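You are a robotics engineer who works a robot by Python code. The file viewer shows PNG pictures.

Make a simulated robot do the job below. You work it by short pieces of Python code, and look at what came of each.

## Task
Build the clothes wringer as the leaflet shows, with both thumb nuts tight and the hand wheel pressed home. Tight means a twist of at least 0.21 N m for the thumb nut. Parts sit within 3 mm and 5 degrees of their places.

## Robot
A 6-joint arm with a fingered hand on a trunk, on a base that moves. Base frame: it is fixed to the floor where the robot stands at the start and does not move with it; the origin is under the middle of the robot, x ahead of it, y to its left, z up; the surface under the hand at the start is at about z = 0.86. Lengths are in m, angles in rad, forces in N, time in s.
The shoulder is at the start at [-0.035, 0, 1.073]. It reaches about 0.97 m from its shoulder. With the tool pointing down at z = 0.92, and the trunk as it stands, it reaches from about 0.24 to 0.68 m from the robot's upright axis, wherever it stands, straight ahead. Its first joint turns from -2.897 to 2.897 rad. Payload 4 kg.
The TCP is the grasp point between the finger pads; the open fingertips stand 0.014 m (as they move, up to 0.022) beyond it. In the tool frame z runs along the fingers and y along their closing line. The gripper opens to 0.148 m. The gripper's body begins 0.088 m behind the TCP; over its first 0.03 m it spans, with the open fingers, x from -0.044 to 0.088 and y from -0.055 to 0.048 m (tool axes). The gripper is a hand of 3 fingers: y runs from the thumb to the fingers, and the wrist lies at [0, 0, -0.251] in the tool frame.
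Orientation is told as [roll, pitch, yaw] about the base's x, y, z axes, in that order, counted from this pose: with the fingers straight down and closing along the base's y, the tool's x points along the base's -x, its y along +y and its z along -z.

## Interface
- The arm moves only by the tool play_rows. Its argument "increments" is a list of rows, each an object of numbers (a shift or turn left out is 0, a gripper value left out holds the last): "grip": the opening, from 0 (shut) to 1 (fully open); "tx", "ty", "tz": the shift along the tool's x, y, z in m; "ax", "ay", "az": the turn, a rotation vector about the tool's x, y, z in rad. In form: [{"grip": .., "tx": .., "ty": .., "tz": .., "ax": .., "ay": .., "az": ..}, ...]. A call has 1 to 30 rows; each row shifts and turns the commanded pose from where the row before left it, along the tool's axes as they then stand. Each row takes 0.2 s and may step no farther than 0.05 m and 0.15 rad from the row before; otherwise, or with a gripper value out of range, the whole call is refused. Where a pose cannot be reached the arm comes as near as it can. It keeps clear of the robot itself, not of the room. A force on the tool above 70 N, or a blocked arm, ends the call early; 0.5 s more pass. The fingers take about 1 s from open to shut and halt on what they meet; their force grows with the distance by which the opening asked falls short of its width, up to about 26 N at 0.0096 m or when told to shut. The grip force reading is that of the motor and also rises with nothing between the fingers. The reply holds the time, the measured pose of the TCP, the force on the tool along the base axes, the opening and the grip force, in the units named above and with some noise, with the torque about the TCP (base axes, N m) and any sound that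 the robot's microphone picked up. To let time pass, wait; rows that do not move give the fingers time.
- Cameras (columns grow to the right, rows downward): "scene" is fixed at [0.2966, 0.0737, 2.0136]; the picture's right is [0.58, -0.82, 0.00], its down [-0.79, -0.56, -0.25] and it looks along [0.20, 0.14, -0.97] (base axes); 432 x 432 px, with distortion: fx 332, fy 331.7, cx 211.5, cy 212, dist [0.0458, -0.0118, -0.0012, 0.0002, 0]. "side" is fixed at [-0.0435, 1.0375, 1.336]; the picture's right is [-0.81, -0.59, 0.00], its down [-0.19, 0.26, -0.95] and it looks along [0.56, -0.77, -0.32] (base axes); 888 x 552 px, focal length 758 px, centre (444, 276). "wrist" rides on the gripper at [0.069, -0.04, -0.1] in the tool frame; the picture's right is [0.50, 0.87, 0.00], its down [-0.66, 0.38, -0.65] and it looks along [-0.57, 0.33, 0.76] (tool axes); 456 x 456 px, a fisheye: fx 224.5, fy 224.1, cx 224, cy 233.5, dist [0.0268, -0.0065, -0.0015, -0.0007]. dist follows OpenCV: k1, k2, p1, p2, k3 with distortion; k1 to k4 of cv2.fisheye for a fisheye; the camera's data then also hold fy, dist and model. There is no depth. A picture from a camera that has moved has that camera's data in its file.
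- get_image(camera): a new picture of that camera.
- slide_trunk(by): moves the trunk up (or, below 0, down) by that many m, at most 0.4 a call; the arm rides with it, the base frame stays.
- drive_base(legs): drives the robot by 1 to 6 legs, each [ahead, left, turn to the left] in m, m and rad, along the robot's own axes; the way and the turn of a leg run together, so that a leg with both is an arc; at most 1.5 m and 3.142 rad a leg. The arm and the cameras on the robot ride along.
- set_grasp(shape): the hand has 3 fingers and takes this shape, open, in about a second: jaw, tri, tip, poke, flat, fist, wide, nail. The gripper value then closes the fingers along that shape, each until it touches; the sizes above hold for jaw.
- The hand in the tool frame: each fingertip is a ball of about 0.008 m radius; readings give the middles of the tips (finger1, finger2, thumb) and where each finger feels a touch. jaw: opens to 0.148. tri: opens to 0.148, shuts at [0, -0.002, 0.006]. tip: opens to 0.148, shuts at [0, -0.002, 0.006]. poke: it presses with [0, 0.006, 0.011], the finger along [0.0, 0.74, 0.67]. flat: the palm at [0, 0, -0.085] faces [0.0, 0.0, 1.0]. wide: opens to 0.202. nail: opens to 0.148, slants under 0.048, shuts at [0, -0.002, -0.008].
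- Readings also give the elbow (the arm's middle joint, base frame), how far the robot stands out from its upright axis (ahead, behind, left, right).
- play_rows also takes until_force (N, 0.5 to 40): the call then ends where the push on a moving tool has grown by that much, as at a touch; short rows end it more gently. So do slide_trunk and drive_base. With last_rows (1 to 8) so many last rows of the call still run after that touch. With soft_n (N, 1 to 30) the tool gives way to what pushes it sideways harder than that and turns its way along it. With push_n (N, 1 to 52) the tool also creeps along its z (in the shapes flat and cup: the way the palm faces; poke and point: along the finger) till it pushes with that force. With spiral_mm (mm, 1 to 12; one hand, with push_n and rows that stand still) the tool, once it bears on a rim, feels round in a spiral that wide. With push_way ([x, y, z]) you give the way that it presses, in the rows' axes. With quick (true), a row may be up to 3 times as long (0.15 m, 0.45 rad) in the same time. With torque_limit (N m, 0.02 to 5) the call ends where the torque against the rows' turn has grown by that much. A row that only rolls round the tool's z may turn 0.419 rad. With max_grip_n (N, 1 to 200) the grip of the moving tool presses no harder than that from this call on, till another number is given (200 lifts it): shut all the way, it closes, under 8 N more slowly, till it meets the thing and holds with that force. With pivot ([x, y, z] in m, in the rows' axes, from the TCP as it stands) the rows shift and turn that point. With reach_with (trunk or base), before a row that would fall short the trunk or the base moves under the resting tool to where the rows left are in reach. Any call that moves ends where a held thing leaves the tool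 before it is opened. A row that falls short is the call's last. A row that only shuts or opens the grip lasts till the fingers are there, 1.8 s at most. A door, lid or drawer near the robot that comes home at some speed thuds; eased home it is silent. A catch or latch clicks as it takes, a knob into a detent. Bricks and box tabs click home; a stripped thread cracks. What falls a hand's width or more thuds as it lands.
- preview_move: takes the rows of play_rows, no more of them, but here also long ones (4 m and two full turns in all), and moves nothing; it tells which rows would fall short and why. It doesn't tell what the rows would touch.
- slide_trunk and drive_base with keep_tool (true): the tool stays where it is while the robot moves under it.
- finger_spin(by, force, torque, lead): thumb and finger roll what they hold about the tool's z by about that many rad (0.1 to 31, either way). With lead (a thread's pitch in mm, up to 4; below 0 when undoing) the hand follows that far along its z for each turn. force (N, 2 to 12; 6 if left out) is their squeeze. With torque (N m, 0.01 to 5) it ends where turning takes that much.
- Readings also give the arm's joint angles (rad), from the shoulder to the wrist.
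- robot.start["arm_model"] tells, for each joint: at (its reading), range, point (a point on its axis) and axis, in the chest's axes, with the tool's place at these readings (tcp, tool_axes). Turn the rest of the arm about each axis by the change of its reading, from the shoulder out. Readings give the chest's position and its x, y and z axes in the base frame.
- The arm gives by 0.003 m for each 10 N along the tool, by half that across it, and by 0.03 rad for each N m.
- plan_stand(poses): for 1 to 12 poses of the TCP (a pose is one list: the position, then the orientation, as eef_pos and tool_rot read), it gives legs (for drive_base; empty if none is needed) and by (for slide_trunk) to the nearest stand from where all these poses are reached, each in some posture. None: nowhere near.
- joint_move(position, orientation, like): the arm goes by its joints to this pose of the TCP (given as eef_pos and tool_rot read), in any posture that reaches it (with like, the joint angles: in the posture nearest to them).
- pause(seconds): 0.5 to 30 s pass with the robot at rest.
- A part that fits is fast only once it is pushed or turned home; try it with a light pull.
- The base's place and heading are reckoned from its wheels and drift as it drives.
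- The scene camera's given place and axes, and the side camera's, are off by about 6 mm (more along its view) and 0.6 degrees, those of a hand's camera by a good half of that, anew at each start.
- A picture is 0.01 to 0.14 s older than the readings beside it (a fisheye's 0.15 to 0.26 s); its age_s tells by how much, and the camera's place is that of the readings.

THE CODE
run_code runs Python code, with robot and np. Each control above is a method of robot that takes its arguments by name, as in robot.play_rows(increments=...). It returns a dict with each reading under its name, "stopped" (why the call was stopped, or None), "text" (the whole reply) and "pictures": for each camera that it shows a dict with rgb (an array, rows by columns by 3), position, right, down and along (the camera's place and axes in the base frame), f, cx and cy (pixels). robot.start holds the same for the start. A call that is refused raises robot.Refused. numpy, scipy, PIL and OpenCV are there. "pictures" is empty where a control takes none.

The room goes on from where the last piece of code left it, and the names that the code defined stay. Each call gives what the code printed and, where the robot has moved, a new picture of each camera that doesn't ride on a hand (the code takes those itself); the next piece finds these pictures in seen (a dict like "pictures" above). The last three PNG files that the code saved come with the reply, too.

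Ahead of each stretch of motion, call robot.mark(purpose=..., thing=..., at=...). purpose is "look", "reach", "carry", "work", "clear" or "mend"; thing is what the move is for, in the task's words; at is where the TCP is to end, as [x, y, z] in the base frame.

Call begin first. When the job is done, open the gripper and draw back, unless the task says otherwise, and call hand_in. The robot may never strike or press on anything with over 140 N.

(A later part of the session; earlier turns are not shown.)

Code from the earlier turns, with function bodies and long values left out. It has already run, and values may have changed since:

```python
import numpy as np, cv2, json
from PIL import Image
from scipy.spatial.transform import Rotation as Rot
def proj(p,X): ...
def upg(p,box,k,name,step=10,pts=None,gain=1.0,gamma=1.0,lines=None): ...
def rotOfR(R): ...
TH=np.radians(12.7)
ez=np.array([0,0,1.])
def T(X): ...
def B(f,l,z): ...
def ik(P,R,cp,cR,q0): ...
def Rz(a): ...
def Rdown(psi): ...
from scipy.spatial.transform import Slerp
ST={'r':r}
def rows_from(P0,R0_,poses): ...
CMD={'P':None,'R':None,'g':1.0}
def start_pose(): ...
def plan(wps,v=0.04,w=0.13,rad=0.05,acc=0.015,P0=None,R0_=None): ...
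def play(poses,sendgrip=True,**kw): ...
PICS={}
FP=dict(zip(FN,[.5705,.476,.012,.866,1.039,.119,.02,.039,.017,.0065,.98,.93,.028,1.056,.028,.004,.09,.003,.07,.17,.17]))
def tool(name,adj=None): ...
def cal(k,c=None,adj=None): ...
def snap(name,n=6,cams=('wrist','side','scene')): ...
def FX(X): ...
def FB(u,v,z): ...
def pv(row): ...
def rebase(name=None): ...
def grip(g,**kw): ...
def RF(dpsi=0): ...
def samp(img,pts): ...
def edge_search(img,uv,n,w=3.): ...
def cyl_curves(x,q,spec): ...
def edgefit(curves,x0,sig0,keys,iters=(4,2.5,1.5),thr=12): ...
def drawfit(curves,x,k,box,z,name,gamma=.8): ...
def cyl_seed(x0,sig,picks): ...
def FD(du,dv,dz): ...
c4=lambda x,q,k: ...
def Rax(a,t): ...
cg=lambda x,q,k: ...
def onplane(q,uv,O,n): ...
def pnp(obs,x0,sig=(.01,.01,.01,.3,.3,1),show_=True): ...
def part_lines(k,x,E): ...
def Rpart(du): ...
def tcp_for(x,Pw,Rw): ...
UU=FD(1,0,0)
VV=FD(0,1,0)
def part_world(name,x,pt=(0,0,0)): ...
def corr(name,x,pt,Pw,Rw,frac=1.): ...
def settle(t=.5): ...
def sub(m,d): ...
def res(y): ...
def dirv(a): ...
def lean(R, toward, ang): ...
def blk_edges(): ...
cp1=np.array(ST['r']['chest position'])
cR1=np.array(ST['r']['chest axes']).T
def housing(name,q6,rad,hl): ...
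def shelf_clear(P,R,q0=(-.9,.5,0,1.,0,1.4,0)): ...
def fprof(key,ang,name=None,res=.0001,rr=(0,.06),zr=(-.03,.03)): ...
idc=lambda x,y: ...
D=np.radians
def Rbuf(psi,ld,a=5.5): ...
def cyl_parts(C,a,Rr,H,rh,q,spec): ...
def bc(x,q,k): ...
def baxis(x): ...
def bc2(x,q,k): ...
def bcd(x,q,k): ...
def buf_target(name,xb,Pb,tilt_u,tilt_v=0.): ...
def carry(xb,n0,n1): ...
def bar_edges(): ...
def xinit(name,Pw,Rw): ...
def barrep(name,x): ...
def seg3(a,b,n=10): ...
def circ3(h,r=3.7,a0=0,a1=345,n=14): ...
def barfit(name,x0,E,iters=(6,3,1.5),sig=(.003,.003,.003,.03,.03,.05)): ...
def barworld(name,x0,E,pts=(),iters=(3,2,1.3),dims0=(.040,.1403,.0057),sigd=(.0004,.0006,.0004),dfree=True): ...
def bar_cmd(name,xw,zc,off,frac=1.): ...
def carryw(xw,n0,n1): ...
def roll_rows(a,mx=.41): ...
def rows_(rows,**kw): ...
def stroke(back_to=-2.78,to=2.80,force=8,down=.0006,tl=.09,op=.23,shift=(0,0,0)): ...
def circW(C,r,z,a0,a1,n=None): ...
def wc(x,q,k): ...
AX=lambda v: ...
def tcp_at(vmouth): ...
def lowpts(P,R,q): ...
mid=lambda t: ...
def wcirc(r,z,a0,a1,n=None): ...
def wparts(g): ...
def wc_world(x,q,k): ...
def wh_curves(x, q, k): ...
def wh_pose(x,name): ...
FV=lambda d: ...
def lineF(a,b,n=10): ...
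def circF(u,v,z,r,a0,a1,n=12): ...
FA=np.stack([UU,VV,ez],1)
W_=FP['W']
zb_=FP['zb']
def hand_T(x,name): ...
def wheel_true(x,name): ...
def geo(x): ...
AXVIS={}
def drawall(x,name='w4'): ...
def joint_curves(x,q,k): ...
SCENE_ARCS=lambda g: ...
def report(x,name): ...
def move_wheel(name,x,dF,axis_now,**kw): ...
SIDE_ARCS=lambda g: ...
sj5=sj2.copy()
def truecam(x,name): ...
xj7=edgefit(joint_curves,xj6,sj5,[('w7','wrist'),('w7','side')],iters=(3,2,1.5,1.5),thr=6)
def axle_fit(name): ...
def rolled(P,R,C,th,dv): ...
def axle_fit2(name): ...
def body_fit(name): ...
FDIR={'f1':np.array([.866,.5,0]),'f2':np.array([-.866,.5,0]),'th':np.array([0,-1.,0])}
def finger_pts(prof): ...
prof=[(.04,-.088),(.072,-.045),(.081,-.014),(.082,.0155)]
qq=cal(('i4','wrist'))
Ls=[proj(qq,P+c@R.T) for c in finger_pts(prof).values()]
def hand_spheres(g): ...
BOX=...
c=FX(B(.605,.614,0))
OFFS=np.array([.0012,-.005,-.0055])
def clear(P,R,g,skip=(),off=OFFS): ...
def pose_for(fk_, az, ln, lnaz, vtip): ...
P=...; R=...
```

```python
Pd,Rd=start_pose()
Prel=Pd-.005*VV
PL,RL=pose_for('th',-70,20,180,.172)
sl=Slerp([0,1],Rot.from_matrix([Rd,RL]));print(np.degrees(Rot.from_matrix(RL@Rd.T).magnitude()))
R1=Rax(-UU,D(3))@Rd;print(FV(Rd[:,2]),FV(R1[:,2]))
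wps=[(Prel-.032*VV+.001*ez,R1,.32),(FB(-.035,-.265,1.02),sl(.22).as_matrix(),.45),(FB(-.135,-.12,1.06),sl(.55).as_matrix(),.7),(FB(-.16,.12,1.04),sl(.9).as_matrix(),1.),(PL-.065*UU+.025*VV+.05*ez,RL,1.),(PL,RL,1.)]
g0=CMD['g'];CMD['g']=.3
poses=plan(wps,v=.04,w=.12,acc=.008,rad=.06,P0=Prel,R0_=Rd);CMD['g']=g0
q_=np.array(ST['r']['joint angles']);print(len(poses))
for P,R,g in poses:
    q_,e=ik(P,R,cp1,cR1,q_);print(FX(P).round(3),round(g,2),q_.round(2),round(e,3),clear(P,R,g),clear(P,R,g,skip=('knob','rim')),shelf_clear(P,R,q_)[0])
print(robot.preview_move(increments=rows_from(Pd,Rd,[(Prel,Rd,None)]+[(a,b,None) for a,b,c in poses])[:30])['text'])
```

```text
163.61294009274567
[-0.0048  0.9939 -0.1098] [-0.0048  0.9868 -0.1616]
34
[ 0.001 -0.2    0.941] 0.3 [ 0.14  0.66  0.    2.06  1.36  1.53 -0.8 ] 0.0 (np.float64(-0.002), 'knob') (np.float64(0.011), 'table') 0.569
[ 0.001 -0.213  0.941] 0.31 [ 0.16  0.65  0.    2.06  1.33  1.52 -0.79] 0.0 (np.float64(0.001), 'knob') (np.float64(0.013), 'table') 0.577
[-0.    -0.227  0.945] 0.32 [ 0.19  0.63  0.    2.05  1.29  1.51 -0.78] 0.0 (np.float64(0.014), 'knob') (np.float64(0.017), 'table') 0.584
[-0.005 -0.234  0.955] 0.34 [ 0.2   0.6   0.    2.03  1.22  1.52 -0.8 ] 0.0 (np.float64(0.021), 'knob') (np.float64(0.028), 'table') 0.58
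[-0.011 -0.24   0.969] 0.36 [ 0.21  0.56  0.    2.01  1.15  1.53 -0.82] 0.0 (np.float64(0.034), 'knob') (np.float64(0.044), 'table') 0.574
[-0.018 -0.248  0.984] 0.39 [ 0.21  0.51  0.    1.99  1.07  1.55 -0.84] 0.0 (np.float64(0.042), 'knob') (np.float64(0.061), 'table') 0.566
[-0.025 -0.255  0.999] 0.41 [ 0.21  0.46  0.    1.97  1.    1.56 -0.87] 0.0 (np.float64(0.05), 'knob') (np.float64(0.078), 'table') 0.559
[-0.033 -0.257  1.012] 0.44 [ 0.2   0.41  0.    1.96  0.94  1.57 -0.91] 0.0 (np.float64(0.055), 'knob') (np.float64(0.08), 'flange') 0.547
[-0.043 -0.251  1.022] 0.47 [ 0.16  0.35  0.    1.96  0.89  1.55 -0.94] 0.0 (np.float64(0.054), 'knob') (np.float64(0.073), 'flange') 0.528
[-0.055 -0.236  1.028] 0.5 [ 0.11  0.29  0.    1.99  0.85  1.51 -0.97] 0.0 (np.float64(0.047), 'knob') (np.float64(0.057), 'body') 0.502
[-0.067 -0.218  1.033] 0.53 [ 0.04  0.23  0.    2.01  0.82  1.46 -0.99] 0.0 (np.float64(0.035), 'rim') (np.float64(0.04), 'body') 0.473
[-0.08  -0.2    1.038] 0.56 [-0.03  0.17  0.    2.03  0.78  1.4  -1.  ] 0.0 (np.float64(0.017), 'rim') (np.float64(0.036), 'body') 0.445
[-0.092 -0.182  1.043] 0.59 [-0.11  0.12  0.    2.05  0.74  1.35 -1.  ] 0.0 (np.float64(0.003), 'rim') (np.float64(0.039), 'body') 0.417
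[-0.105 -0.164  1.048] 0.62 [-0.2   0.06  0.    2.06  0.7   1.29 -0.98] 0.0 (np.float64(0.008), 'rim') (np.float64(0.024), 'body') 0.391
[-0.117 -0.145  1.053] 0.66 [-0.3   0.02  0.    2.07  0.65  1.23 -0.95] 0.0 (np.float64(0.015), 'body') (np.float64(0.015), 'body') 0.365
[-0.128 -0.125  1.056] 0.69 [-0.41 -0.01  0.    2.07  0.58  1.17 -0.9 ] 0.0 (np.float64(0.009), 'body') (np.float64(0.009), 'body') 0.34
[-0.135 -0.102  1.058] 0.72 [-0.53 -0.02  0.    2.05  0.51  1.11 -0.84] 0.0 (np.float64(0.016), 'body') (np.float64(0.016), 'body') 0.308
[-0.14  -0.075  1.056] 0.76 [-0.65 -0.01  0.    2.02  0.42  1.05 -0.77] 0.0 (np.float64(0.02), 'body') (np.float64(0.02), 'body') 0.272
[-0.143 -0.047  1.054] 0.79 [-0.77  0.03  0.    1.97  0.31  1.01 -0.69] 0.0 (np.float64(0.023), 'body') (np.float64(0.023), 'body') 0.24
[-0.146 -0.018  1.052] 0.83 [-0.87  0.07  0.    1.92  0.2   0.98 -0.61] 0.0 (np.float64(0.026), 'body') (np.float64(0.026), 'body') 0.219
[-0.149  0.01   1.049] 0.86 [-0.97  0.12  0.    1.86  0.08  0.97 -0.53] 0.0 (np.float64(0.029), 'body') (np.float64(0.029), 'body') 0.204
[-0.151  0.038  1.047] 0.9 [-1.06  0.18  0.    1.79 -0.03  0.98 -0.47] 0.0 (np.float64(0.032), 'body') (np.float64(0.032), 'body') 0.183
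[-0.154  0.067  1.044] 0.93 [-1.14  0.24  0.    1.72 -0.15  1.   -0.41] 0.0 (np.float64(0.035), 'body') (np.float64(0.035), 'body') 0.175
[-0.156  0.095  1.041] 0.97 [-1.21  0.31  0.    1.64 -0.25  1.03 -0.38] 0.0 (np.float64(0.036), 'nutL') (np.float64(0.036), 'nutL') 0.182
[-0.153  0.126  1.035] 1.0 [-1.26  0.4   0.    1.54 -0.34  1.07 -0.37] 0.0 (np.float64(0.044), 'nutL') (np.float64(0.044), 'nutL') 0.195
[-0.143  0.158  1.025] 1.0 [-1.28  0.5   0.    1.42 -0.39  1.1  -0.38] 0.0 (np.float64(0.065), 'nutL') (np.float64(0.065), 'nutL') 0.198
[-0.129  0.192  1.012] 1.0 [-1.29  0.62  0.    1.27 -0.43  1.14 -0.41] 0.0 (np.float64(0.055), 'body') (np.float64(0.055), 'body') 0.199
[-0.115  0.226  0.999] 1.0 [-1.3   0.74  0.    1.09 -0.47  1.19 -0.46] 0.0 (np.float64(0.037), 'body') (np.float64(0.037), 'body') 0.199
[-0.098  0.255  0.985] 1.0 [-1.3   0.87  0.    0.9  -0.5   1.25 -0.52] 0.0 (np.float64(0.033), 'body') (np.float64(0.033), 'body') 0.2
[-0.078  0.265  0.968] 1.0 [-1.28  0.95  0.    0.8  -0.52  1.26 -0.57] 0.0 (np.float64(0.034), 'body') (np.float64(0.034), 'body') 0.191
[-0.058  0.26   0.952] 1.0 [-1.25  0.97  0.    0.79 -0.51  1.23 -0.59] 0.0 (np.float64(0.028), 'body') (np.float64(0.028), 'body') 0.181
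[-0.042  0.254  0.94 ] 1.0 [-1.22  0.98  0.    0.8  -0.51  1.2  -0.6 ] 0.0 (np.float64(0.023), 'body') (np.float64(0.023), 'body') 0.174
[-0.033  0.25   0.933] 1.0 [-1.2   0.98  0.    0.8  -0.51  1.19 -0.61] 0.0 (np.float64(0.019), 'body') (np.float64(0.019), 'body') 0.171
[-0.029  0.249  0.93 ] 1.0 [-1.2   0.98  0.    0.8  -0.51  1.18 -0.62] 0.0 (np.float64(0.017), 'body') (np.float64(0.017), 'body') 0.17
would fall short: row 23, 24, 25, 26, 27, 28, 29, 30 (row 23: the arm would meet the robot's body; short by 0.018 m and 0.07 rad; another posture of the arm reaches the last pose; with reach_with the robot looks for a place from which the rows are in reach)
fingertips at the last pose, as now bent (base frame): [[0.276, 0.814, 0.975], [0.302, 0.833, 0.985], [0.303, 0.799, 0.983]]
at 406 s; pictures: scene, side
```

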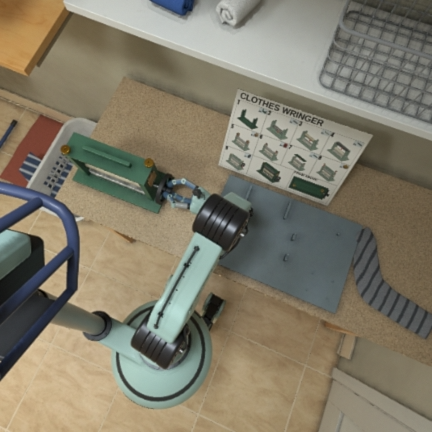

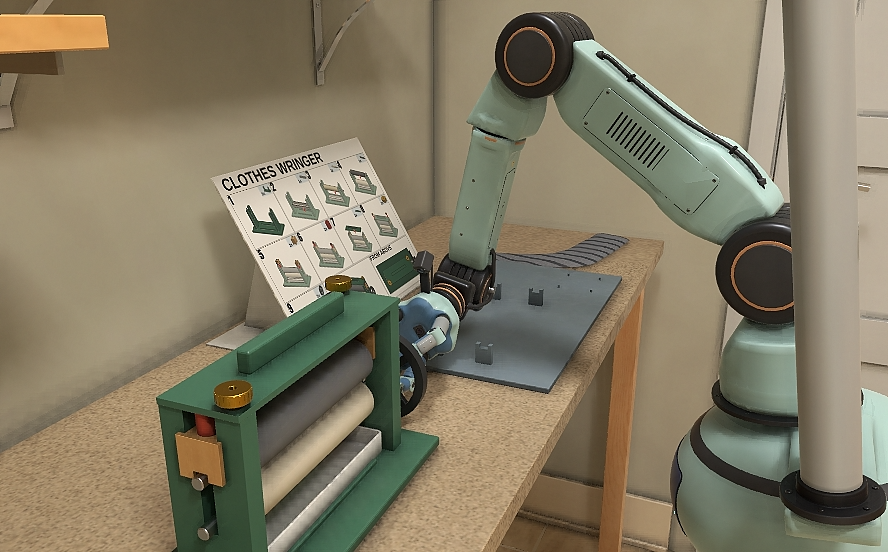

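```python
def prev(wps,v=.06,w=.2):
    poses=plan(wps,v=v,w=w,acc=.05,rad=.06,P0=Prel,R0_=Rd)
    t=robot.preview_move(increments=rows_from(Pd,Rd,[(a,b,None) for a,b,c in poses])[:30])['text'];return len(poses),t.split('\n')[0]
for az,ln,lnaz in ((-70,20,180),(-90,10,180),(-90,5,200),(-80,8,210),(-60,8,200),(-45,8,180),(-90,8,235)):
    PL,RL=pose_for('th',az,ln,lnaz,.168);sl=Slerp([0,1],Rot.from_matrix([Rd,RL]))
    w_=[(Prel-.032*VV,Rd,None),(FB(-.02,-.26,1.08),sl(.3).as_matrix(),None),(FB(-.04,0,1.13),sl(.8).as_matrix(),None),(PL+.17*ez-.03*UU,RL,None),(PL,RL,None)]
    q_,e=ik(PL,RL,cp1,cR1,[-1,.9,0,.9,0,1.2,-.5]);print(az,ln,lnaz,q_.round(2),round(e,3),prev(w_))
PL,RL=pose_for('th',-70,20,180,.168)
print(robot.plan_stand(poses=[[float(x) for x in np.r_[P,rotOfR(R)]] for P,R in ((PL,RL),(PL+.08*ez-.06*UU+.02*VV,RL),(PL-.02*VV,RL))])['text'])
```

```text
-70 20 180 [-1.19  0.97  0.    0.84 -0.52  1.17 -0.61] 0.0 (20, 'every row is in reach')
-90 10 180 [-1.11  1.23  0.    0.21 -0.3   1.53 -0.52] 0.004 (19, 'would fall short: row 15, 16, 17, 18, 19 (row 15: the arm is stretched; short by 0.011 m and 0.017 rad; the last pose is in reach with the trunk moved by 0.05 m; with reach_with the robot looks for a place from which the rows are in reach)')
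-90 5 200 [-1.08  1.22  0.    0.21 -0.2   1.54 -0.56] 0.009 (19, 'would fall short: row 15, 16, 17, 18, 19 (row 15: the arm is stretched; short by 0.023 m and 0.052 rad; the last pose is in reach with the trunk moved by 0.05 m; with reach_with the robot looks for a place from which the rows are in reach)')
-80 8 210 [-1.1   1.06  0.    0.55 -0.23  1.34 -0.67] 0.0 (19, 'would fall short: row 16, 17 (row 16: the arm is stretched; short by 0.027 m and 0.035 rad; another posture of the arm reaches the last pose; with reach_with the robot looks for a place from which the rows are in reach)')
-60 8 200 [-1.13  0.95  0.    0.78 -0.26  1.23 -0.95] 0.0 (20, 'every row is in reach')
-45 8 180 [-1.16  0.92  0.    0.88 -0.3   1.22 -1.16] 0.0 (21, 'every row is in reach')
-90 8 235 [-1.07  1.09  0.    0.46 -0.16  1.37 -0.55] 0.0 (19, 'would fall short: row 16, 17 (row 16: the arm is stretched; short by 0.041 m and 0.052 rad; another posture of the arm reaches the last pose; with reach_with the robot looks for a place from which the rows are in reach)')
legs: [[0.0, 0.15, 0.0]]
by: 0.0
at 406 s; pictures: scene, side
```

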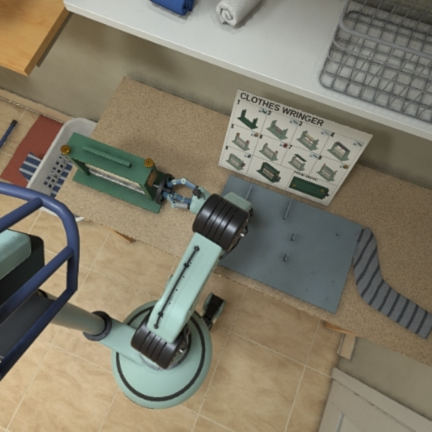

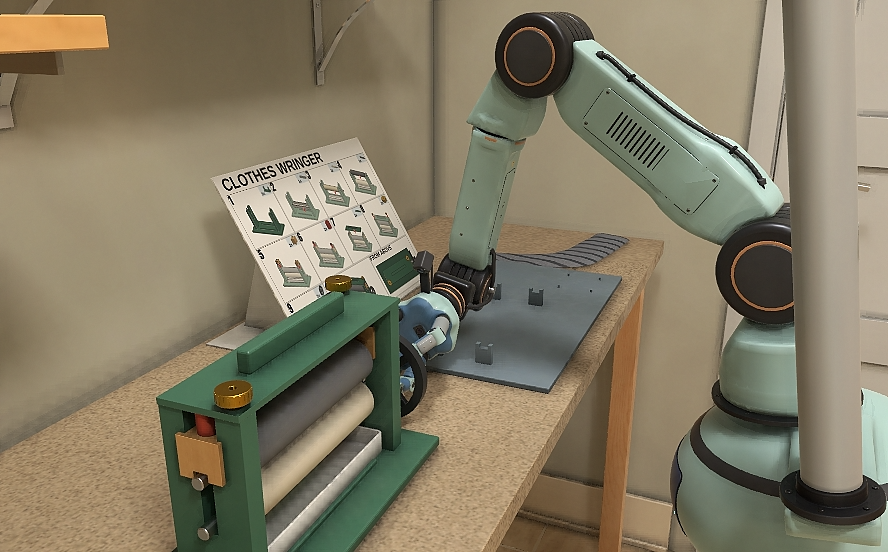

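```python
PL,RL=pose_for('th',-62,16,182,.172)
sl=Slerp([0,1],Rot.from_matrix([Rd,RL]))
wps=[(Prel-.034*VV+.001*ez,R1,.32),(FB(-.015,-.262,1.05),sl(.25).as_matrix(),.35),(FB(-.035,-.14,1.135),sl(.55).as_matrix(),.45),(FB(-.045,.10,1.135),sl(.92).as_matrix(),.9),(PL-.025*UU+.012*VV+.135*ez,RL,1.),(PL,RL,1.)]
g0=CMD['g'];CMD['g']=.3
poses=plan(wps,v=.046,w=.135,acc=.009,rad=.06,P0=Prel,R0_=Rd);CMD['g']=g0
q_=np.array(ST['r']['joint angles']);print(len(poses))
for P,R,g in poses:
    q_,e=ik(P,R,cp1,cR1,q_);print(FX(P).round(3),round(g,2),q_.round(2),round(e,3),clear(P,R,g),shelf_clear(P,R,q_)[0])
pp=[(a,b,None) for a,b,c in poses]
print(robot.preview_move(increments=rows_from(Pd,Rd,pp[max(0,len(pp)-30):]))['text'])
```

```text
33
[ 0.001 -0.201  0.941] 0.3 [ 0.14  0.66  0.    2.06  1.36  1.53 -0.8 ] 0.0 (np.float64(-0.002), 'knob') 0.569
[ 0.001 -0.215  0.941] 0.31 [ 0.17  0.65  0.    2.06  1.33  1.52 -0.79] 0.0 (np.float64(0.002), 'knob') 0.578
[ 0.    -0.23   0.946] 0.32 [ 0.2   0.63  0.    2.04  1.28  1.52 -0.78] 0.0 (np.float64(0.016), 'knob') 0.585
[-0.002 -0.235  0.959] 0.32 [ 0.2   0.6   0.    2.01  1.22  1.53 -0.79] 0.0 (np.float64(0.024), 'knob') 0.579
[-0.004 -0.24   0.977] 0.33 [ 0.2   0.55  0.    1.97  1.14  1.56 -0.8 ] 0.0 (np.float64(0.032), 'knob') 0.569
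[-0.007 -0.246  0.997] 0.34 [ 0.19  0.51  0.    1.93  1.06  1.59 -0.82] 0.0 (np.float64(0.04), 'knob') 0.558
[-0.01  -0.252  1.017] 0.34 [ 0.19  0.46  0.    1.89  0.99  1.62 -0.84] 0.0 (np.float64(0.052), 'knob') 0.547
[-0.013 -0.256  1.036] 0.35 [ 0.17  0.42  0.    1.84  0.92  1.65 -0.87] 0.0 (np.float64(0.067), 'knob') 0.534
[-0.016 -0.251  1.053] 0.35 [ 0.14  0.37  0.    1.81  0.86  1.66 -0.9 ] 0.0 (np.float64(0.069), 'rim') 0.513
[-0.019 -0.238  1.067] 0.37 [ 0.08  0.33  0.    1.78  0.82  1.65 -0.92] 0.0 (np.float64(0.063), 'rim') 0.485
[-0.022 -0.22   1.08 ] 0.38 [ 0.02  0.29  0.    1.75  0.77  1.62 -0.93] 0.0 (np.float64(0.058), 'rim') 0.451
[-0.025 -0.201  1.092] 0.4 [-0.06  0.25  0.    1.72  0.72  1.6  -0.93] 0.0 (np.float64(0.05), 'nutR') 0.418
[-0.028 -0.183  1.105] 0.41 [-0.13  0.21  0.    1.69  0.67  1.58 -0.93] 0.0 (np.float64(0.032), 'nutR') 0.386
[-0.031 -0.165  1.118] 0.43 [-0.21  0.18  0.    1.65  0.61  1.56 -0.93] 0.0 (np.float64(0.022), 'nutR') 0.353
[-0.034 -0.144  1.128] 0.44 [-0.29  0.17  0.    1.61  0.54  1.54 -0.93] 0.0 (np.float64(0.027), 'nutR') 0.32
[-0.036 -0.12   1.134] 0.49 [-0.39  0.16  0.    1.57  0.47  1.5  -0.91] 0.0 (np.float64(0.033), 'nutR') 0.285
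[-0.037 -0.092  1.135] 0.54 [-0.49  0.17  0.    1.53  0.39  1.46 -0.9 ] 0.0 (np.float64(0.031), 'ridge') 0.247
[-0.038 -0.063  1.135] 0.59 [-0.6   0.19  0.    1.48  0.31  1.43 -0.88] 0.0 (np.float64(0.034), 'ridge') 0.211
[-0.039 -0.034  1.135] 0.65 [-0.69  0.22  0.    1.43  0.22  1.4  -0.86] 0.0 (np.float64(0.036), 'ridge') 0.176
[-0.041 -0.005  1.135] 0.7 [-0.79  0.26  0.    1.38  0.12  1.39 -0.85] 0.0 (np.float64(0.04), 'ridge') 0.143
[-0.042  0.025  1.135] 0.76 [-0.88  0.3   0.    1.31  0.02  1.38 -0.84] 0.0 (np.float64(0.042), 'ridge') 0.114
[-0.043  0.054  1.135] 0.81 [-0.96  0.35  0.    1.25 -0.08  1.38 -0.83] 0.0 (np.float64(0.041), 'ridge') 0.092
[-0.045  0.084  1.133] 0.87 [-1.04  0.41  0.    1.18 -0.18  1.38 -0.84] 0.0 (np.float64(0.04), 'ridge') 0.081
[-0.048  0.119  1.125] 0.91 [-1.1   0.48  0.    1.1  -0.26  1.38 -0.84] 0.0 (np.float64(0.034), 'ridge') 0.079
[-0.052  0.157  1.109] 0.94 [-1.15  0.59  0.    0.98 -0.31  1.4  -0.83] 0.0 (np.float64(0.022), 'ridge') 0.09
[-0.057  0.198  1.091] 0.96 [-1.2   0.71  0.    0.83 -0.35  1.43 -0.83] 0.0 (np.float64(0.007), 'nutL') 0.105
[-0.06   0.232  1.07 ] 0.99 [-1.23  0.84  0.    0.67 -0.4   1.46 -0.85] 0.0 (np.float64(0.002), 'nutL') 0.119
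[-0.058  0.249  1.038] 1.0 [-1.24  0.92  0.    0.61 -0.42  1.44 -0.85] 0.0 (np.float64(0.02), 'flange') 0.127
[-0.053  0.251  1.002] 1.0 [-1.22  0.93  0.    0.69 -0.42  1.35 -0.83] 0.0 (np.float64(0.018), 'grey') 0.134
[-0.047  0.248  0.971] 1.0 [-1.21  0.94  0.    0.76 -0.43  1.27 -0.81] 0.0 (np.float64(0.014), 'grey') 0.142
[-0.043  0.246  0.949] 1.0 [-1.2   0.95  0.    0.8  -0.43  1.22 -0.8 ] 0.0 (np.float64(0.018), 'grey') 0.151
[-0.04   0.245  0.935] 1.0 [-1.19  0.96  0.    0.82 -0.44  1.19 -0.8 ] 0.0 (np.float64(0.018), 'body') 0.158
[-0.039  0.244  0.93 ] 1.0 [-1.19  0.96  0.    0.83 -0.44  1.18 -0.79] 0.0 (np.float64(0.018), 'body') 0.16
every row is in reach
fingertips at the last pose, as now bent (base frame): [[0.335, 0.815, 0.92], [0.359, 0.838, 0.928], [0.365, 0.804, 0.928]]
at 406 s; pictures: scene, side
```

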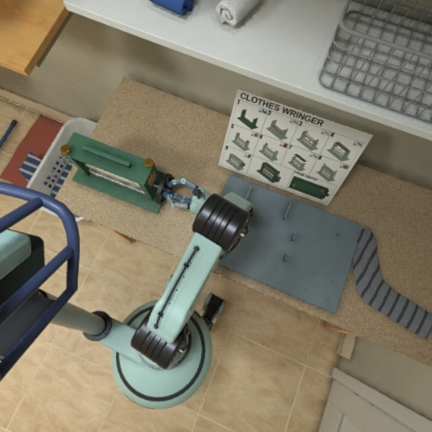

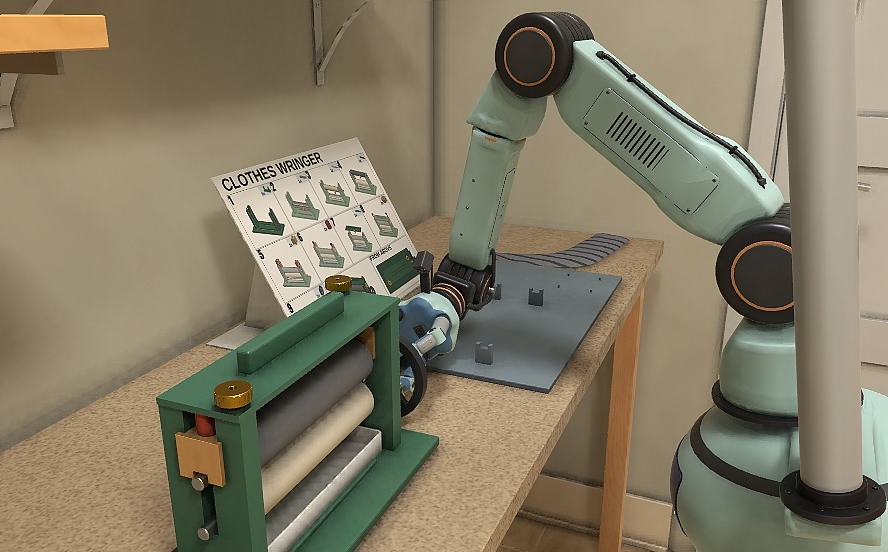

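```python
wps=[(Prel-.034*VV+.001*ez,R1,.32),(FB(-.018,-.26,1.055),sl(.25).as_matrix(),.35),(FB(-.038,-.14,1.14),sl(.55).as_matrix(),.4),(FB(-.045,.12,1.14),sl(.92).as_matrix(),.5),(PL-.025*UU+.008*VV+.165*ez,RL,.65),(PL-.008*UU+.005*VV+.06*ez,RL,1.),(PL,RL,1.)]
g0=CMD['g'];CMD['g']=.3
poses=plan(wps,v=.048,w=.145,acc=.0125,rad=.055,P0=Prel,R0_=Rd);CMD['g']=g0
q_=np.array(ST['r']['joint angles']);print(len(poses))
for P,R,g in poses:
    q_,e=ik(P,R,cp1,cR1,q_);print(FX(P).round(3),round(g,2),q_.round(2),round(e,3),clear(P,R,g),shelf_clear(P,R,q_)[0])
pp=[(a,b,None) for a,b,c in poses]
print(robot.preview_move(increments=rows_from(Pd,Rd,pp[max(0,len(pp)-30):]))['text'])
robot.mark(purpose='work',thing='hand wheel',at=[float(x) for x in Prel])
r=play([(Pd-VV*d,Rd,None) for d in (.0015,.0032,.0046,.0052,.0052,.0052,.0052)],sendgrip=False)
```

```text
30
[ 0.001 -0.203  0.941] 0.3 [ 0.14  0.66  0.    2.06  1.36  1.52 -0.8 ] 0.0 (np.float64(-0.002), 'knob') 0.57
[ 0.001 -0.221  0.942] 0.32 [ 0.18  0.64  0.    2.05  1.31  1.52 -0.78] 0.0 (np.float64(0.007), 'knob') 0.582
[-0.001 -0.233  0.953] 0.32 [ 0.2   0.61  0.    2.03  1.24  1.53 -0.78] 0.0 (np.float64(0.02), 'knob') 0.582
[-0.004 -0.238  0.974] 0.33 [ 0.2   0.56  0.    1.99  1.16  1.55 -0.79] 0.0 (np.float64(0.03), 'knob') 0.571
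[-0.008 -0.244  0.996] 0.33 [ 0.19  0.51  0.    1.94  1.07  1.58 -0.81] 0.0 (np.float64(0.038), 'knob') 0.558
[-0.012 -0.25   1.019] 0.34 [ 0.19  0.46  0.    1.9   0.99  1.62 -0.84] 0.0 (np.float64(0.052), 'knob') 0.546
[-0.016 -0.255  1.04 ] 0.35 [ 0.17  0.41  0.    1.85  0.92  1.65 -0.87] 0.0 (np.float64(0.069), 'rim') 0.531
[-0.019 -0.249  1.059] 0.35 [ 0.14  0.36  0.    1.81  0.86  1.66 -0.89] 0.0 (np.float64(0.069), 'rim') 0.509
[-0.022 -0.234  1.074] 0.36 [ 0.07  0.31  0.    1.78  0.81  1.65 -0.91] 0.0 (np.float64(0.064), 'rim') 0.477
[-0.026 -0.215  1.087] 0.37 [-0.    0.26  0.    1.75  0.76  1.62 -0.92] 0.0 (np.float64(0.062), 'nutR') 0.442
[-0.029 -0.195  1.101] 0.38 [-0.08  0.22  0.    1.72  0.71  1.6  -0.93] 0.0 (np.float64(0.045), 'nutR') 0.407
[-0.032 -0.176  1.115] 0.39 [-0.16  0.19  0.    1.68  0.65  1.58 -0.93] 0.0 (np.float64(0.031), 'nutR') 0.372
[-0.035 -0.156  1.128] 0.39 [-0.25  0.16  0.    1.64  0.58  1.56 -0.92] 0.0 (np.float64(0.031), 'nutR') 0.338
[-0.038 -0.132  1.137] 0.4 [-0.35  0.15  0.    1.59  0.51  1.53 -0.91] 0.0 (np.float64(0.039), 'nutR') 0.301
[-0.039 -0.102  1.14 ] 0.41 [-0.46  0.16  0.    1.54  0.43  1.49 -0.89] 0.0 (np.float64(0.038), 'ridge') 0.26
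[-0.04  -0.068  1.14 ] 0.43 [-0.57  0.18  0.    1.49  0.34  1.45 -0.87] 0.0 (np.float64(0.04), 'ridge') 0.218
[-0.041 -0.034  1.14 ] 0.44 [-0.68  0.22  0.    1.42  0.24  1.42 -0.85] 0.0 (np.float64(0.042), 'ridge') 0.177
[-0.042 -0.     1.14 ] 0.45 [-0.79  0.26  0.    1.35  0.14  1.41 -0.83] 0.0 (np.float64(0.045), 'ridge') 0.14
[-0.043  0.034  1.14 ] 0.47 [-0.89  0.32  0.    1.27  0.03  1.4  -0.82] 0.0 (np.float64(0.047), 'ridge') 0.106
[-0.044  0.068  1.14 ] 0.48 [-0.97  0.38  0.    1.18 -0.08  1.41 -0.81] 0.0 (np.float64(0.049), 'ridge') 0.082
[-0.045  0.102  1.139] 0.49 [-1.06  0.46  0.    1.08 -0.18  1.43 -0.83] 0.0 (np.float64(0.049), 'ridge') 0.072
[-0.048  0.141  1.132] 0.52 [-1.13  0.55  0.    0.97 -0.27  1.45 -0.83] 0.0 (np.float64(0.044), 'ridge') 0.079
[-0.054  0.183  1.119] 0.57 [-1.18  0.68  0.    0.8  -0.33  1.49 -0.84] 0.0 (np.float64(0.032), 'nutL') 0.096
[-0.06   0.224  1.102] 0.62 [-1.23  0.84  0.    0.58 -0.38  1.55 -0.87] 0.0 (np.float64(0.029), 'nutL') 0.114
[-0.06   0.247  1.073] 0.71 [-1.25  0.94  0.    0.48 -0.41  1.55 -0.89] 0.0 (np.float64(0.035), 'nutL') 0.123
[-0.054  0.251  1.03 ] 0.87 [-1.23  0.94  0.    0.6  -0.42  1.43 -0.86] 0.0 (np.float64(0.028), 'flange') 0.125
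[-0.047  0.249  0.987] 1.0 [-1.21  0.94  0.    0.72 -0.42  1.32 -0.83] 0.0 (np.float64(0.014), 'grey') 0.135
[-0.043  0.247  0.956] 1.0 [-1.2   0.95  0.    0.79 -0.43  1.24 -0.81] 0.0 (np.float64(0.016), 'grey') 0.147
[-0.04   0.245  0.937] 1.0 [-1.19  0.96  0.    0.82 -0.44  1.2  -0.8 ] 0.0 (np.float64(0.018), 'body') 0.156
[-0.039  0.244  0.93 ] 1.0 [-1.19  0.96  0.    0.83 -0.44  1.18 -0.79] 0.0 (np.float64(0.018), 'body') 0.16
every row is in reach
fingertips at the last pose, as now bent (base frame): [[0.336, 0.815, 0.921], [0.359, 0.838, 0.929], [0.365, 0.804, 0.929]]
t 407.7 stopped None TCP(flz) [0.5714 0.2819 0.9419] rot [ -77.81   59.01 -168.2 ] F(flz) [-0.6  0.2  0.7] M [0.082 0.002 0.   ]
   mean force: [0.17, -0.06, -0.09] | opening: 0.0284 | grasp_force: 26.0 | fingertips: [[0.0161, 0.0089, 0.0049], [-0.0183, 0.0092, 0.0048], [-0.0003, -0.0199, 0.0041]] | touch: [[0.0124, 0.0068, 0.0061], [-0.0141, 0.0069, 0.0043], [-0.0013, -0.015, 0.0046]] | joint angles: [0.122, 0.668, 0.0, 2.061, 1.379, 1.527, -0.805] | joints allow a turn about the tool's z of: [3.665, -2.094] | trunk [-0.225, 0.092]
at 408 s; pictures: scene, side
```

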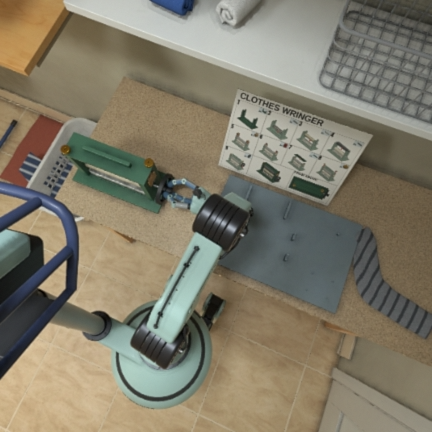

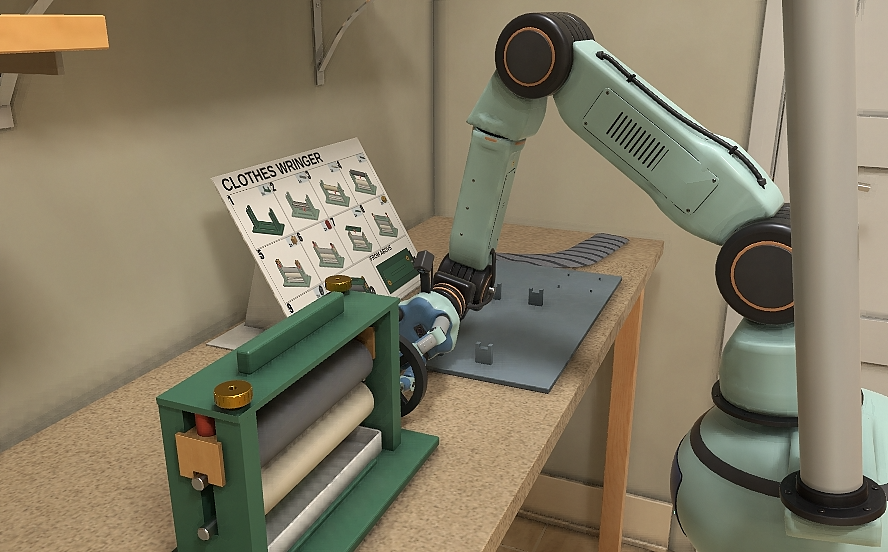

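```python
Pe,Re=start_pose()
r=play([(Pe-VV*d,Re,None) for d in (.0007,.0013,.0013,.0013,.0013)],sendgrip=False)
snap('w19',n=8)
x_,c_=axle_fit2('w19')
AXVIS['w19']=False
xj19=edgefit(joint_curves,xj7,sj5,[('w19','wrist'),('w19','side')],iters=(3,2,1.5,1.5),thr=6);report(xj19,'w19')
```

```text
t 409.2 stopped None TCP(flz) [0.5714 0.2816 0.9418] rot [ -77.81   59.01 -168.26] F(flz) [ 1.4  5.7 -0.3] M [ 0.076 -0.027 -0.03 ]
   mean force: [0.11, 4.85, 0.51] | opening: 0.0283 | grasp_force: 25.6 | fingertips: [[0.0161, 0.0089, 0.0049], [-0.0183, 0.0092, 0.0048], [-0.0003, -0.0199, 0.0041]] | touch: [[0.0125, 0.0063, 0.0051], [-0.0139, 0.0073, 0.0045], [-0.0012, -0.0163, 0.0052]] | joint angles: [0.126, 0.668, 0.0, 2.061, 1.379, 1.527, -0.805] | joints allow a turn about the tool's z of: [3.665, -2.094] | trunk [-0.225, 0.092]
w19 pose [0.5712 0.2813 0.9412] [ -77.77   59.07 -168.18]
w19 fit [ 2.6  1.8  0.3  0.5 -0.2] sd [0.2 0.3 0.2 0.2 0.1] med 0.31
fit [  2.1  -4.7  -6.5   2.   -3.5  21.8  -0.3   1.6   1.6 -59.8  -2.3  -0.8
  -0.8  -0.1   0.3  -0.3  -0.1  -0.1  -0.    1.8   0.3   1.4   1.   -0.2
   0.    0.   -0.1   1.9   0.    0.6   0.6] sd [0.6 0.5 0.5 6.5 3.2 9.1 0.1 0.2 0.3 3.9 4.7 0.1 0.1 0.2 0.2 0.2 0.2 0.2
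 0.2 6.  1.  0.5 0.2 0.2 2.  2.  0.3 0.3 0.5 0.4 0.2] med 0.23
mouth [   1.1 -157.9  932.6] axis [ 0.0277 -0.9996 -0.0037] axle end [   0.3 -179.2  932.4] {'Ro': np.float64(56.1), 'Ri': np.float64(45.0), 'zt': np.float64(18.9), 'zb': np.float64(6.6), 'Rk': np.float64(15.5), 'zk': np.float64(38.7), 'Rh': np.float64(14.9), 'z0': np.float64(-0.0)}
at 409 s; pictures: scene, side
```

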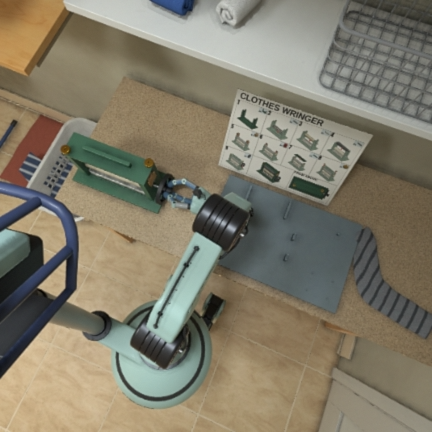

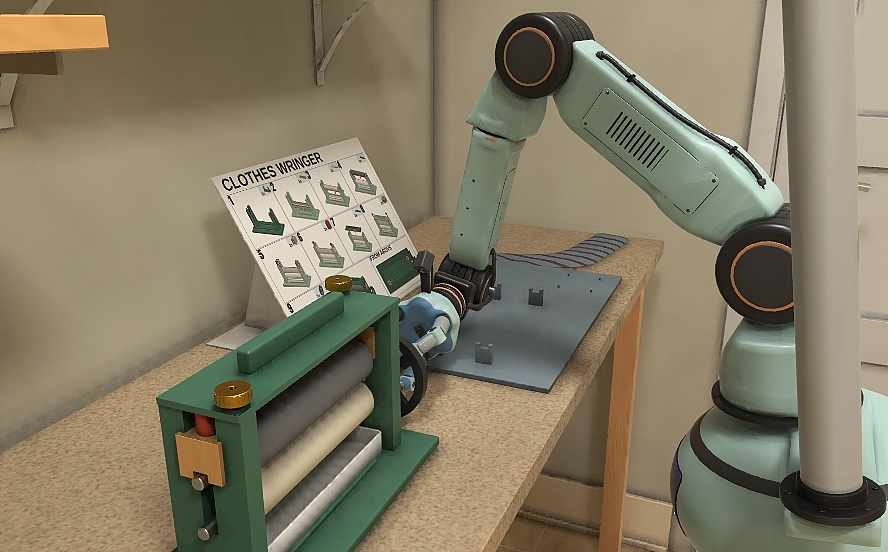

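```python
Pe,Re=start_pose()
robot.mark(purpose='clear',thing='hand wheel',at=[float(x) for x in Pe-.03*VV])
r=play([(Pe+VV*.001,Re,None),(Pe+VV*.002,Re,None)],sendgrip=False)
r=grip(.31)
snap('w20',n=6)
upg(PICS['w20','wrist'],(110,0,340,290),4,'a.png',step=20,gamma=.6)
```

```text
t 410.1 stopped None TCP(flz) [0.5712 0.2818 0.9418] rot [ -77.81   59.01 -168.26] F(flz) [2.9 1.3 0.5] M [ 0.058  0.028 -0.01 ]
   opening: 0.0283 | grasp_force: 26.5 | fingertips: [[0.0161, 0.0089, 0.0049], [-0.0183, 0.0092, 0.0048], [-0.0003, -0.0199, 0.0041]] | touch: [[0.013, 0.0072, 0.0045], [-0.0147, 0.0071, 0.0034], [-0.0016, -0.015, 0.0045]] | joint angles: [0.124, 0.668, 0.0, 2.063, 1.379, 1.525, -0.806] | joints allow a turn about the tool's z of: [3.665, -2.094] | trunk [-0.225, 0.092]
t 411.3 stopped None TCP(flz) [0.5697 0.2818 0.9405] rot [ -77.52   59.07 -167.8 ] F(flz) [-0.7  0.7 -0.6] M [-0.003  0.031  0.02 ]
   mean force: [0.77, 0.14, -0.04] | opening: 0.046 | grasp_force: 0.0 | fingertips: [[0.0267, 0.0157, 0.0061], [-0.0276, 0.0148, 0.0065], [0.0003, -0.0313, 0.0057]] | joint angles: [0.124, 0.667, 0.0, 2.065, 1.377, 1.524, -0.806] | joints allow a turn about the tool's z of: [3.665, -2.094] | trunk [-0.225, 0.092]
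w20 pose [0.5701 0.2818 0.9405] [ -77.62   59.03 -167.96]
at 411 s; pictures: scene, side, a.png
```

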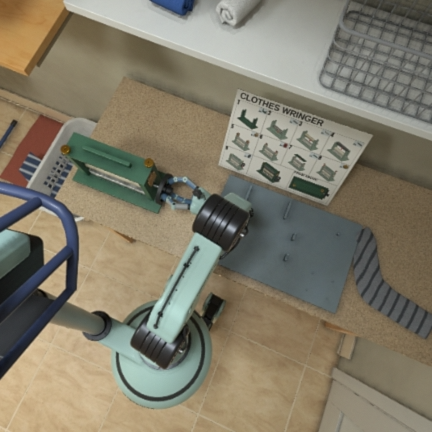

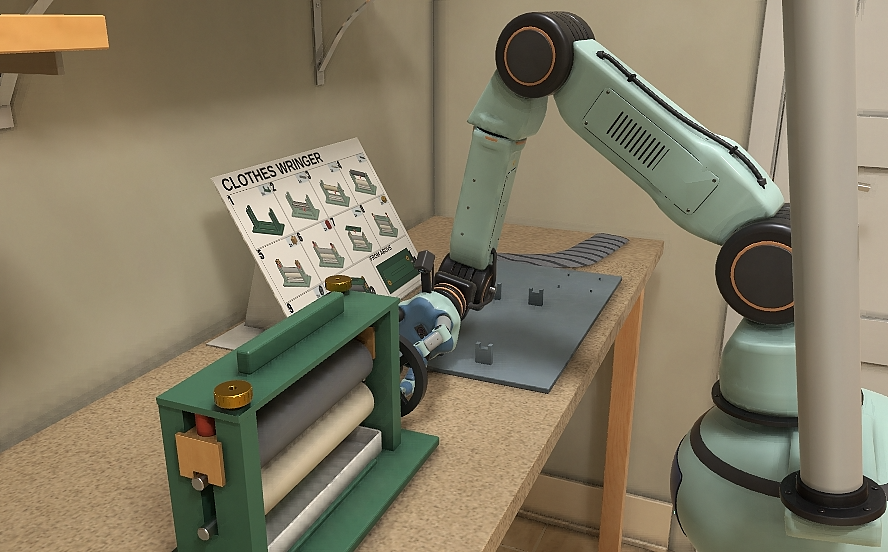

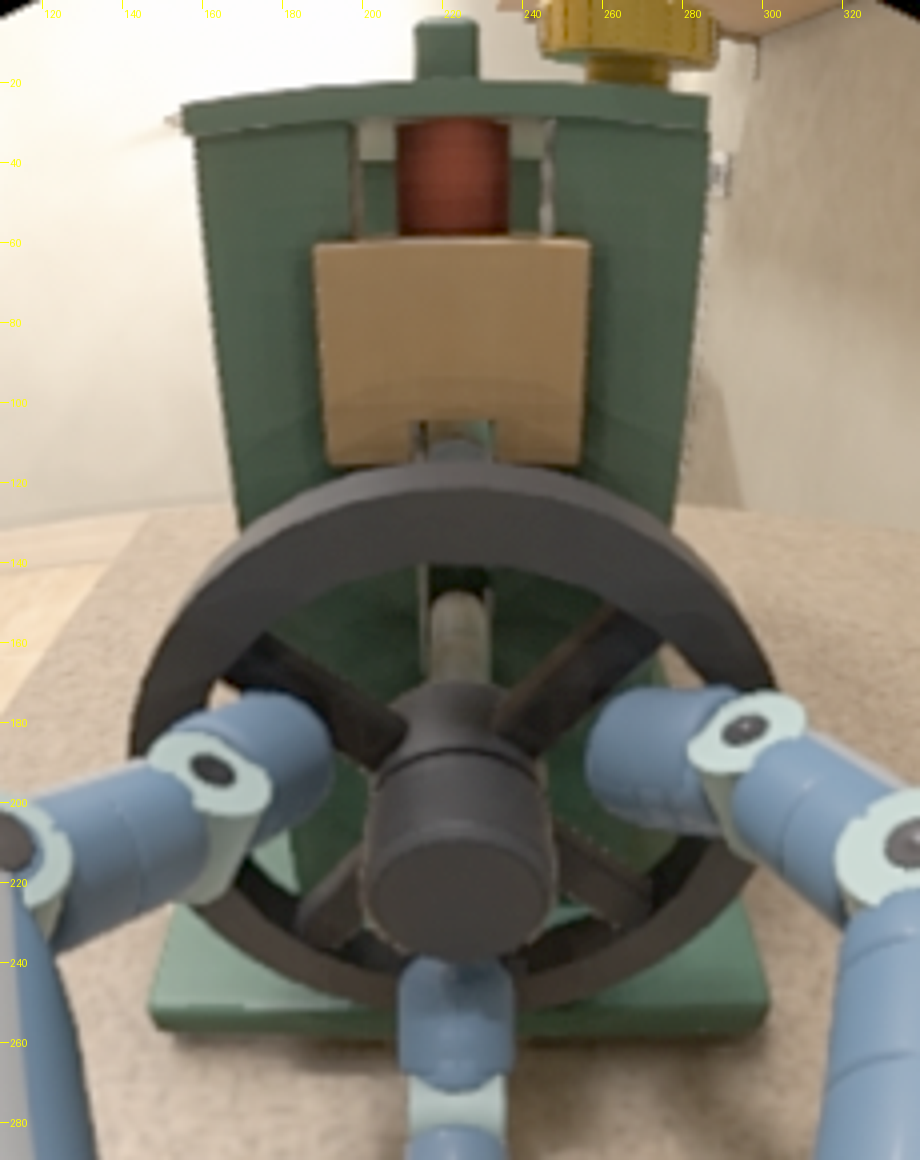

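```python
CMD['g']=.31
poses=plan(wps,v=.048,w=.145,acc=.0125,rad=.055);print(len(poses),min(clear(P,R,g,skip=('knob',))[0] for P,R,g in poses))
assert len(poses)<=30
robot.mark(purpose='mend',thing='cream roller',at=[float(x) for x in PL])
r=play(poses)
settle(.5);snap('x1',n=8);rebase('x1')
Image.fromarray(PICS['x1','wrist']['rgb']).resize((912,912),Image.BICUBIC).save('a.png')
P,R=tool('x1');qq=cal(('x1','side'));Ls=[proj(qq,P+c@R.T) for c in finger_pts(prof).values()]
upg(PICS['x1','side'],(60,352,290,552),4,'b.png',step=20,lines=Ls,pts=np.concatenate(Ls),gamma=.8)
```

```text
30 0.006
t 417.8 stopped None TCP(flz) [0.5226 0.7212 0.9301] rot [ -6.99 -14.44  29.93] F(flz) [-0.2 -0.3 -1.1] M [ 0.014  0.017 -0.01 ]
   opening: 0.1472 | grasp_force: 0.1 | fingertips: [[0.071, 0.0404, 0.0057], [-0.071, 0.0408, 0.0058], [0.0002, -0.0824, 0.0062]] | joint angles: [-1.185, 0.974, 0.0, 0.812, -0.435, 1.19, -0.796] | joints allow a turn about the tool's z of: [3.665, -2.094] | trunk [-0.225, 0.092]
t 418.3 stopped None TCP(flz) [0.5228 0.721  0.9304] rot [ -7.05 -14.32  29.81] F(flz) [-0.4  0.6  0.2] M [-0.004 -0.02   0.   ]
   mean force: [0.01, -0.09, 0.02] | opening: 0.1472 | grasp_force: 0.0 | fingertips: [[0.071, 0.0404, 0.0057], [-0.071, 0.0408, 0.0058], [0.0002, -0.0824, 0.0062]] | joint angles: [-1.185, 0.972, 0.0, 0.813, -0.435, 1.189, -0.796] | trunk [-0.225, 0.092]
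x1 pose [0.5228 0.7221 0.931 ] [ -7.05 -14.36  29.85]
cmd [0.5218 0.7211 0.93  ] [ -7.19 -14.34  30.08] fit 0.0007
  measured-commanded [1. 1. 1.] [ 0.13  0.04 -0.19]
at 418 s; pictures: scene, side, a.png, b.png
```

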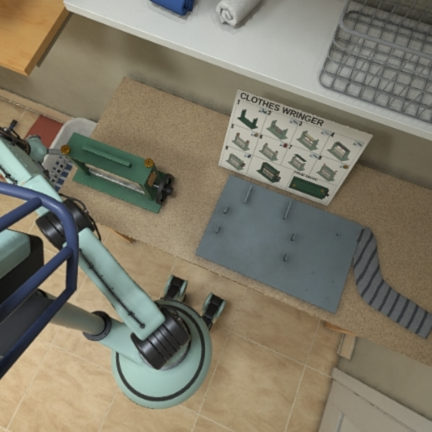

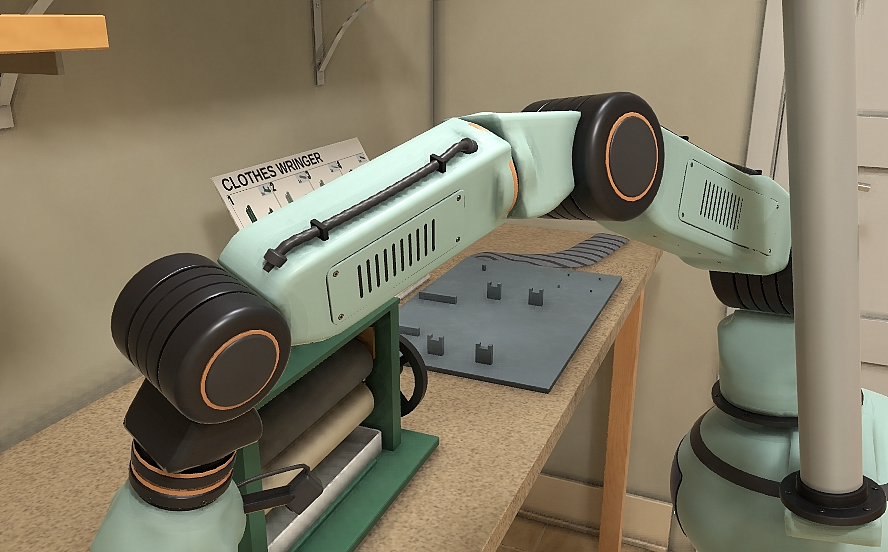

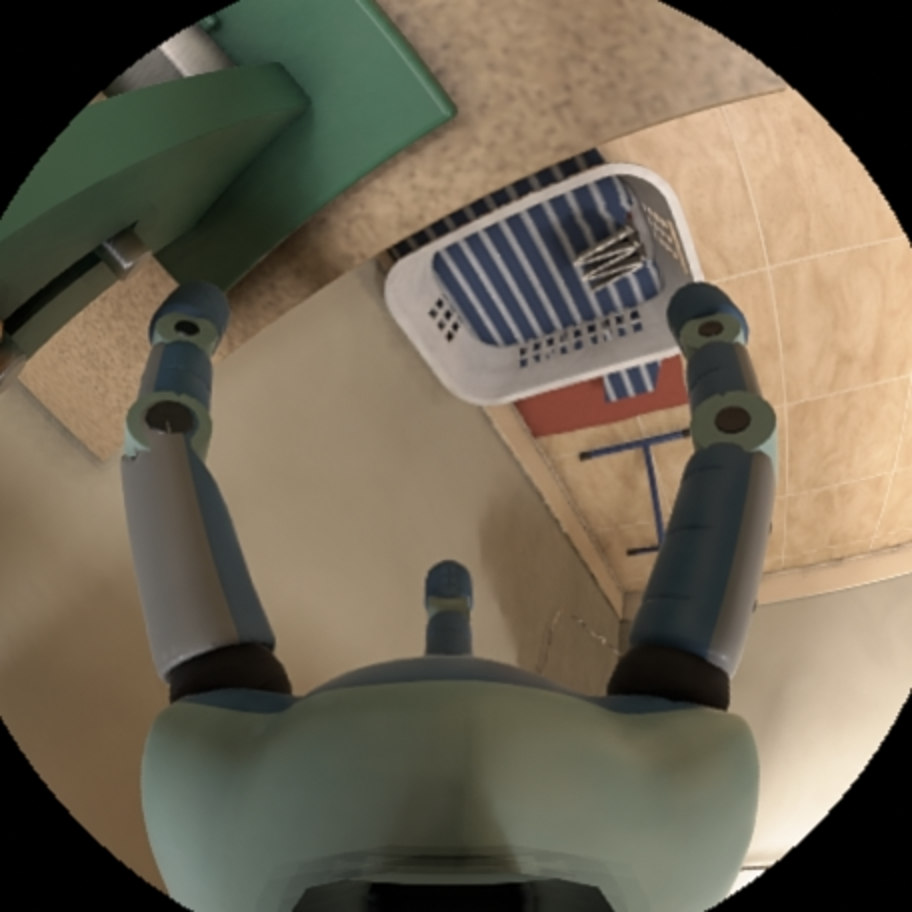

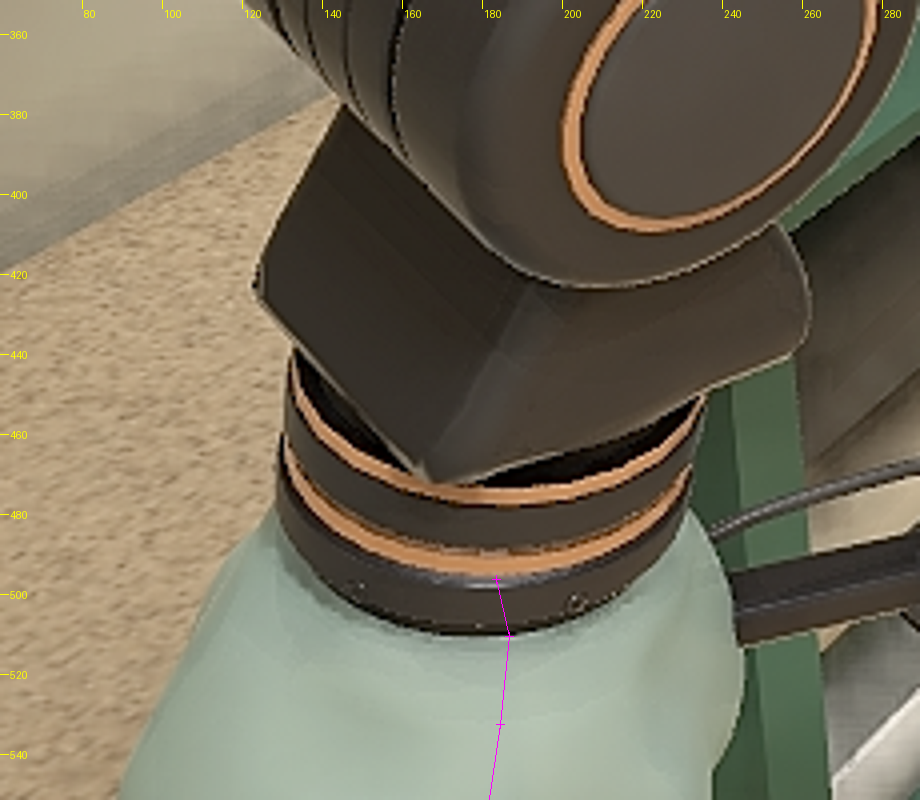

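```python
vo2=FP['a']+FP['t']
def left_curves(x,q,k):
    P,dR,d=hand_T(x,k[0])
    C=[lineF((-W_,vo2,.875),(-W_,vo2,.97),14),lineF((W_,vo2,.885),(W_,vo2,.965),12),lineF((-FP['pw'],.09,zb_),(-FP['pw'],.16,zb_),8),lineF((-.035,vo2,zb_),(.0,vo2,zb_),6),lineF((-.068,FP['pl']+x[8],zb_),(.02,FP['pl']+x[8],zb_),10),lineF((-W_,FP['a'],.875),(-W_,FP['a'],.91),6),lineF((-W_,.121,zb_),(-W_,.135,zb_),3),
       lineF((-FP['w2'],vo2,.945),(-FP['w2'],vo2,.968),5),lineF((FP['w2'],vo2,.945),(FP['w2'],vo2,.968),5),circF(x[7],.1476+x[6],.9324,.006,150,390,14)]
    return [P+(c-P-d)@dR for c in C]
xl0=np.zeros(9)
drawfit(left_curves,xl0,('x1','wrist'),(0,0,240,220),4,'a.png',gamma=.55)
upg(PICS['x1','wrist'],(20,90,130,190),9,'b.png',step=10,gamma=.55)
```

```text
at 418 s; pictures: a.png, b.png
```

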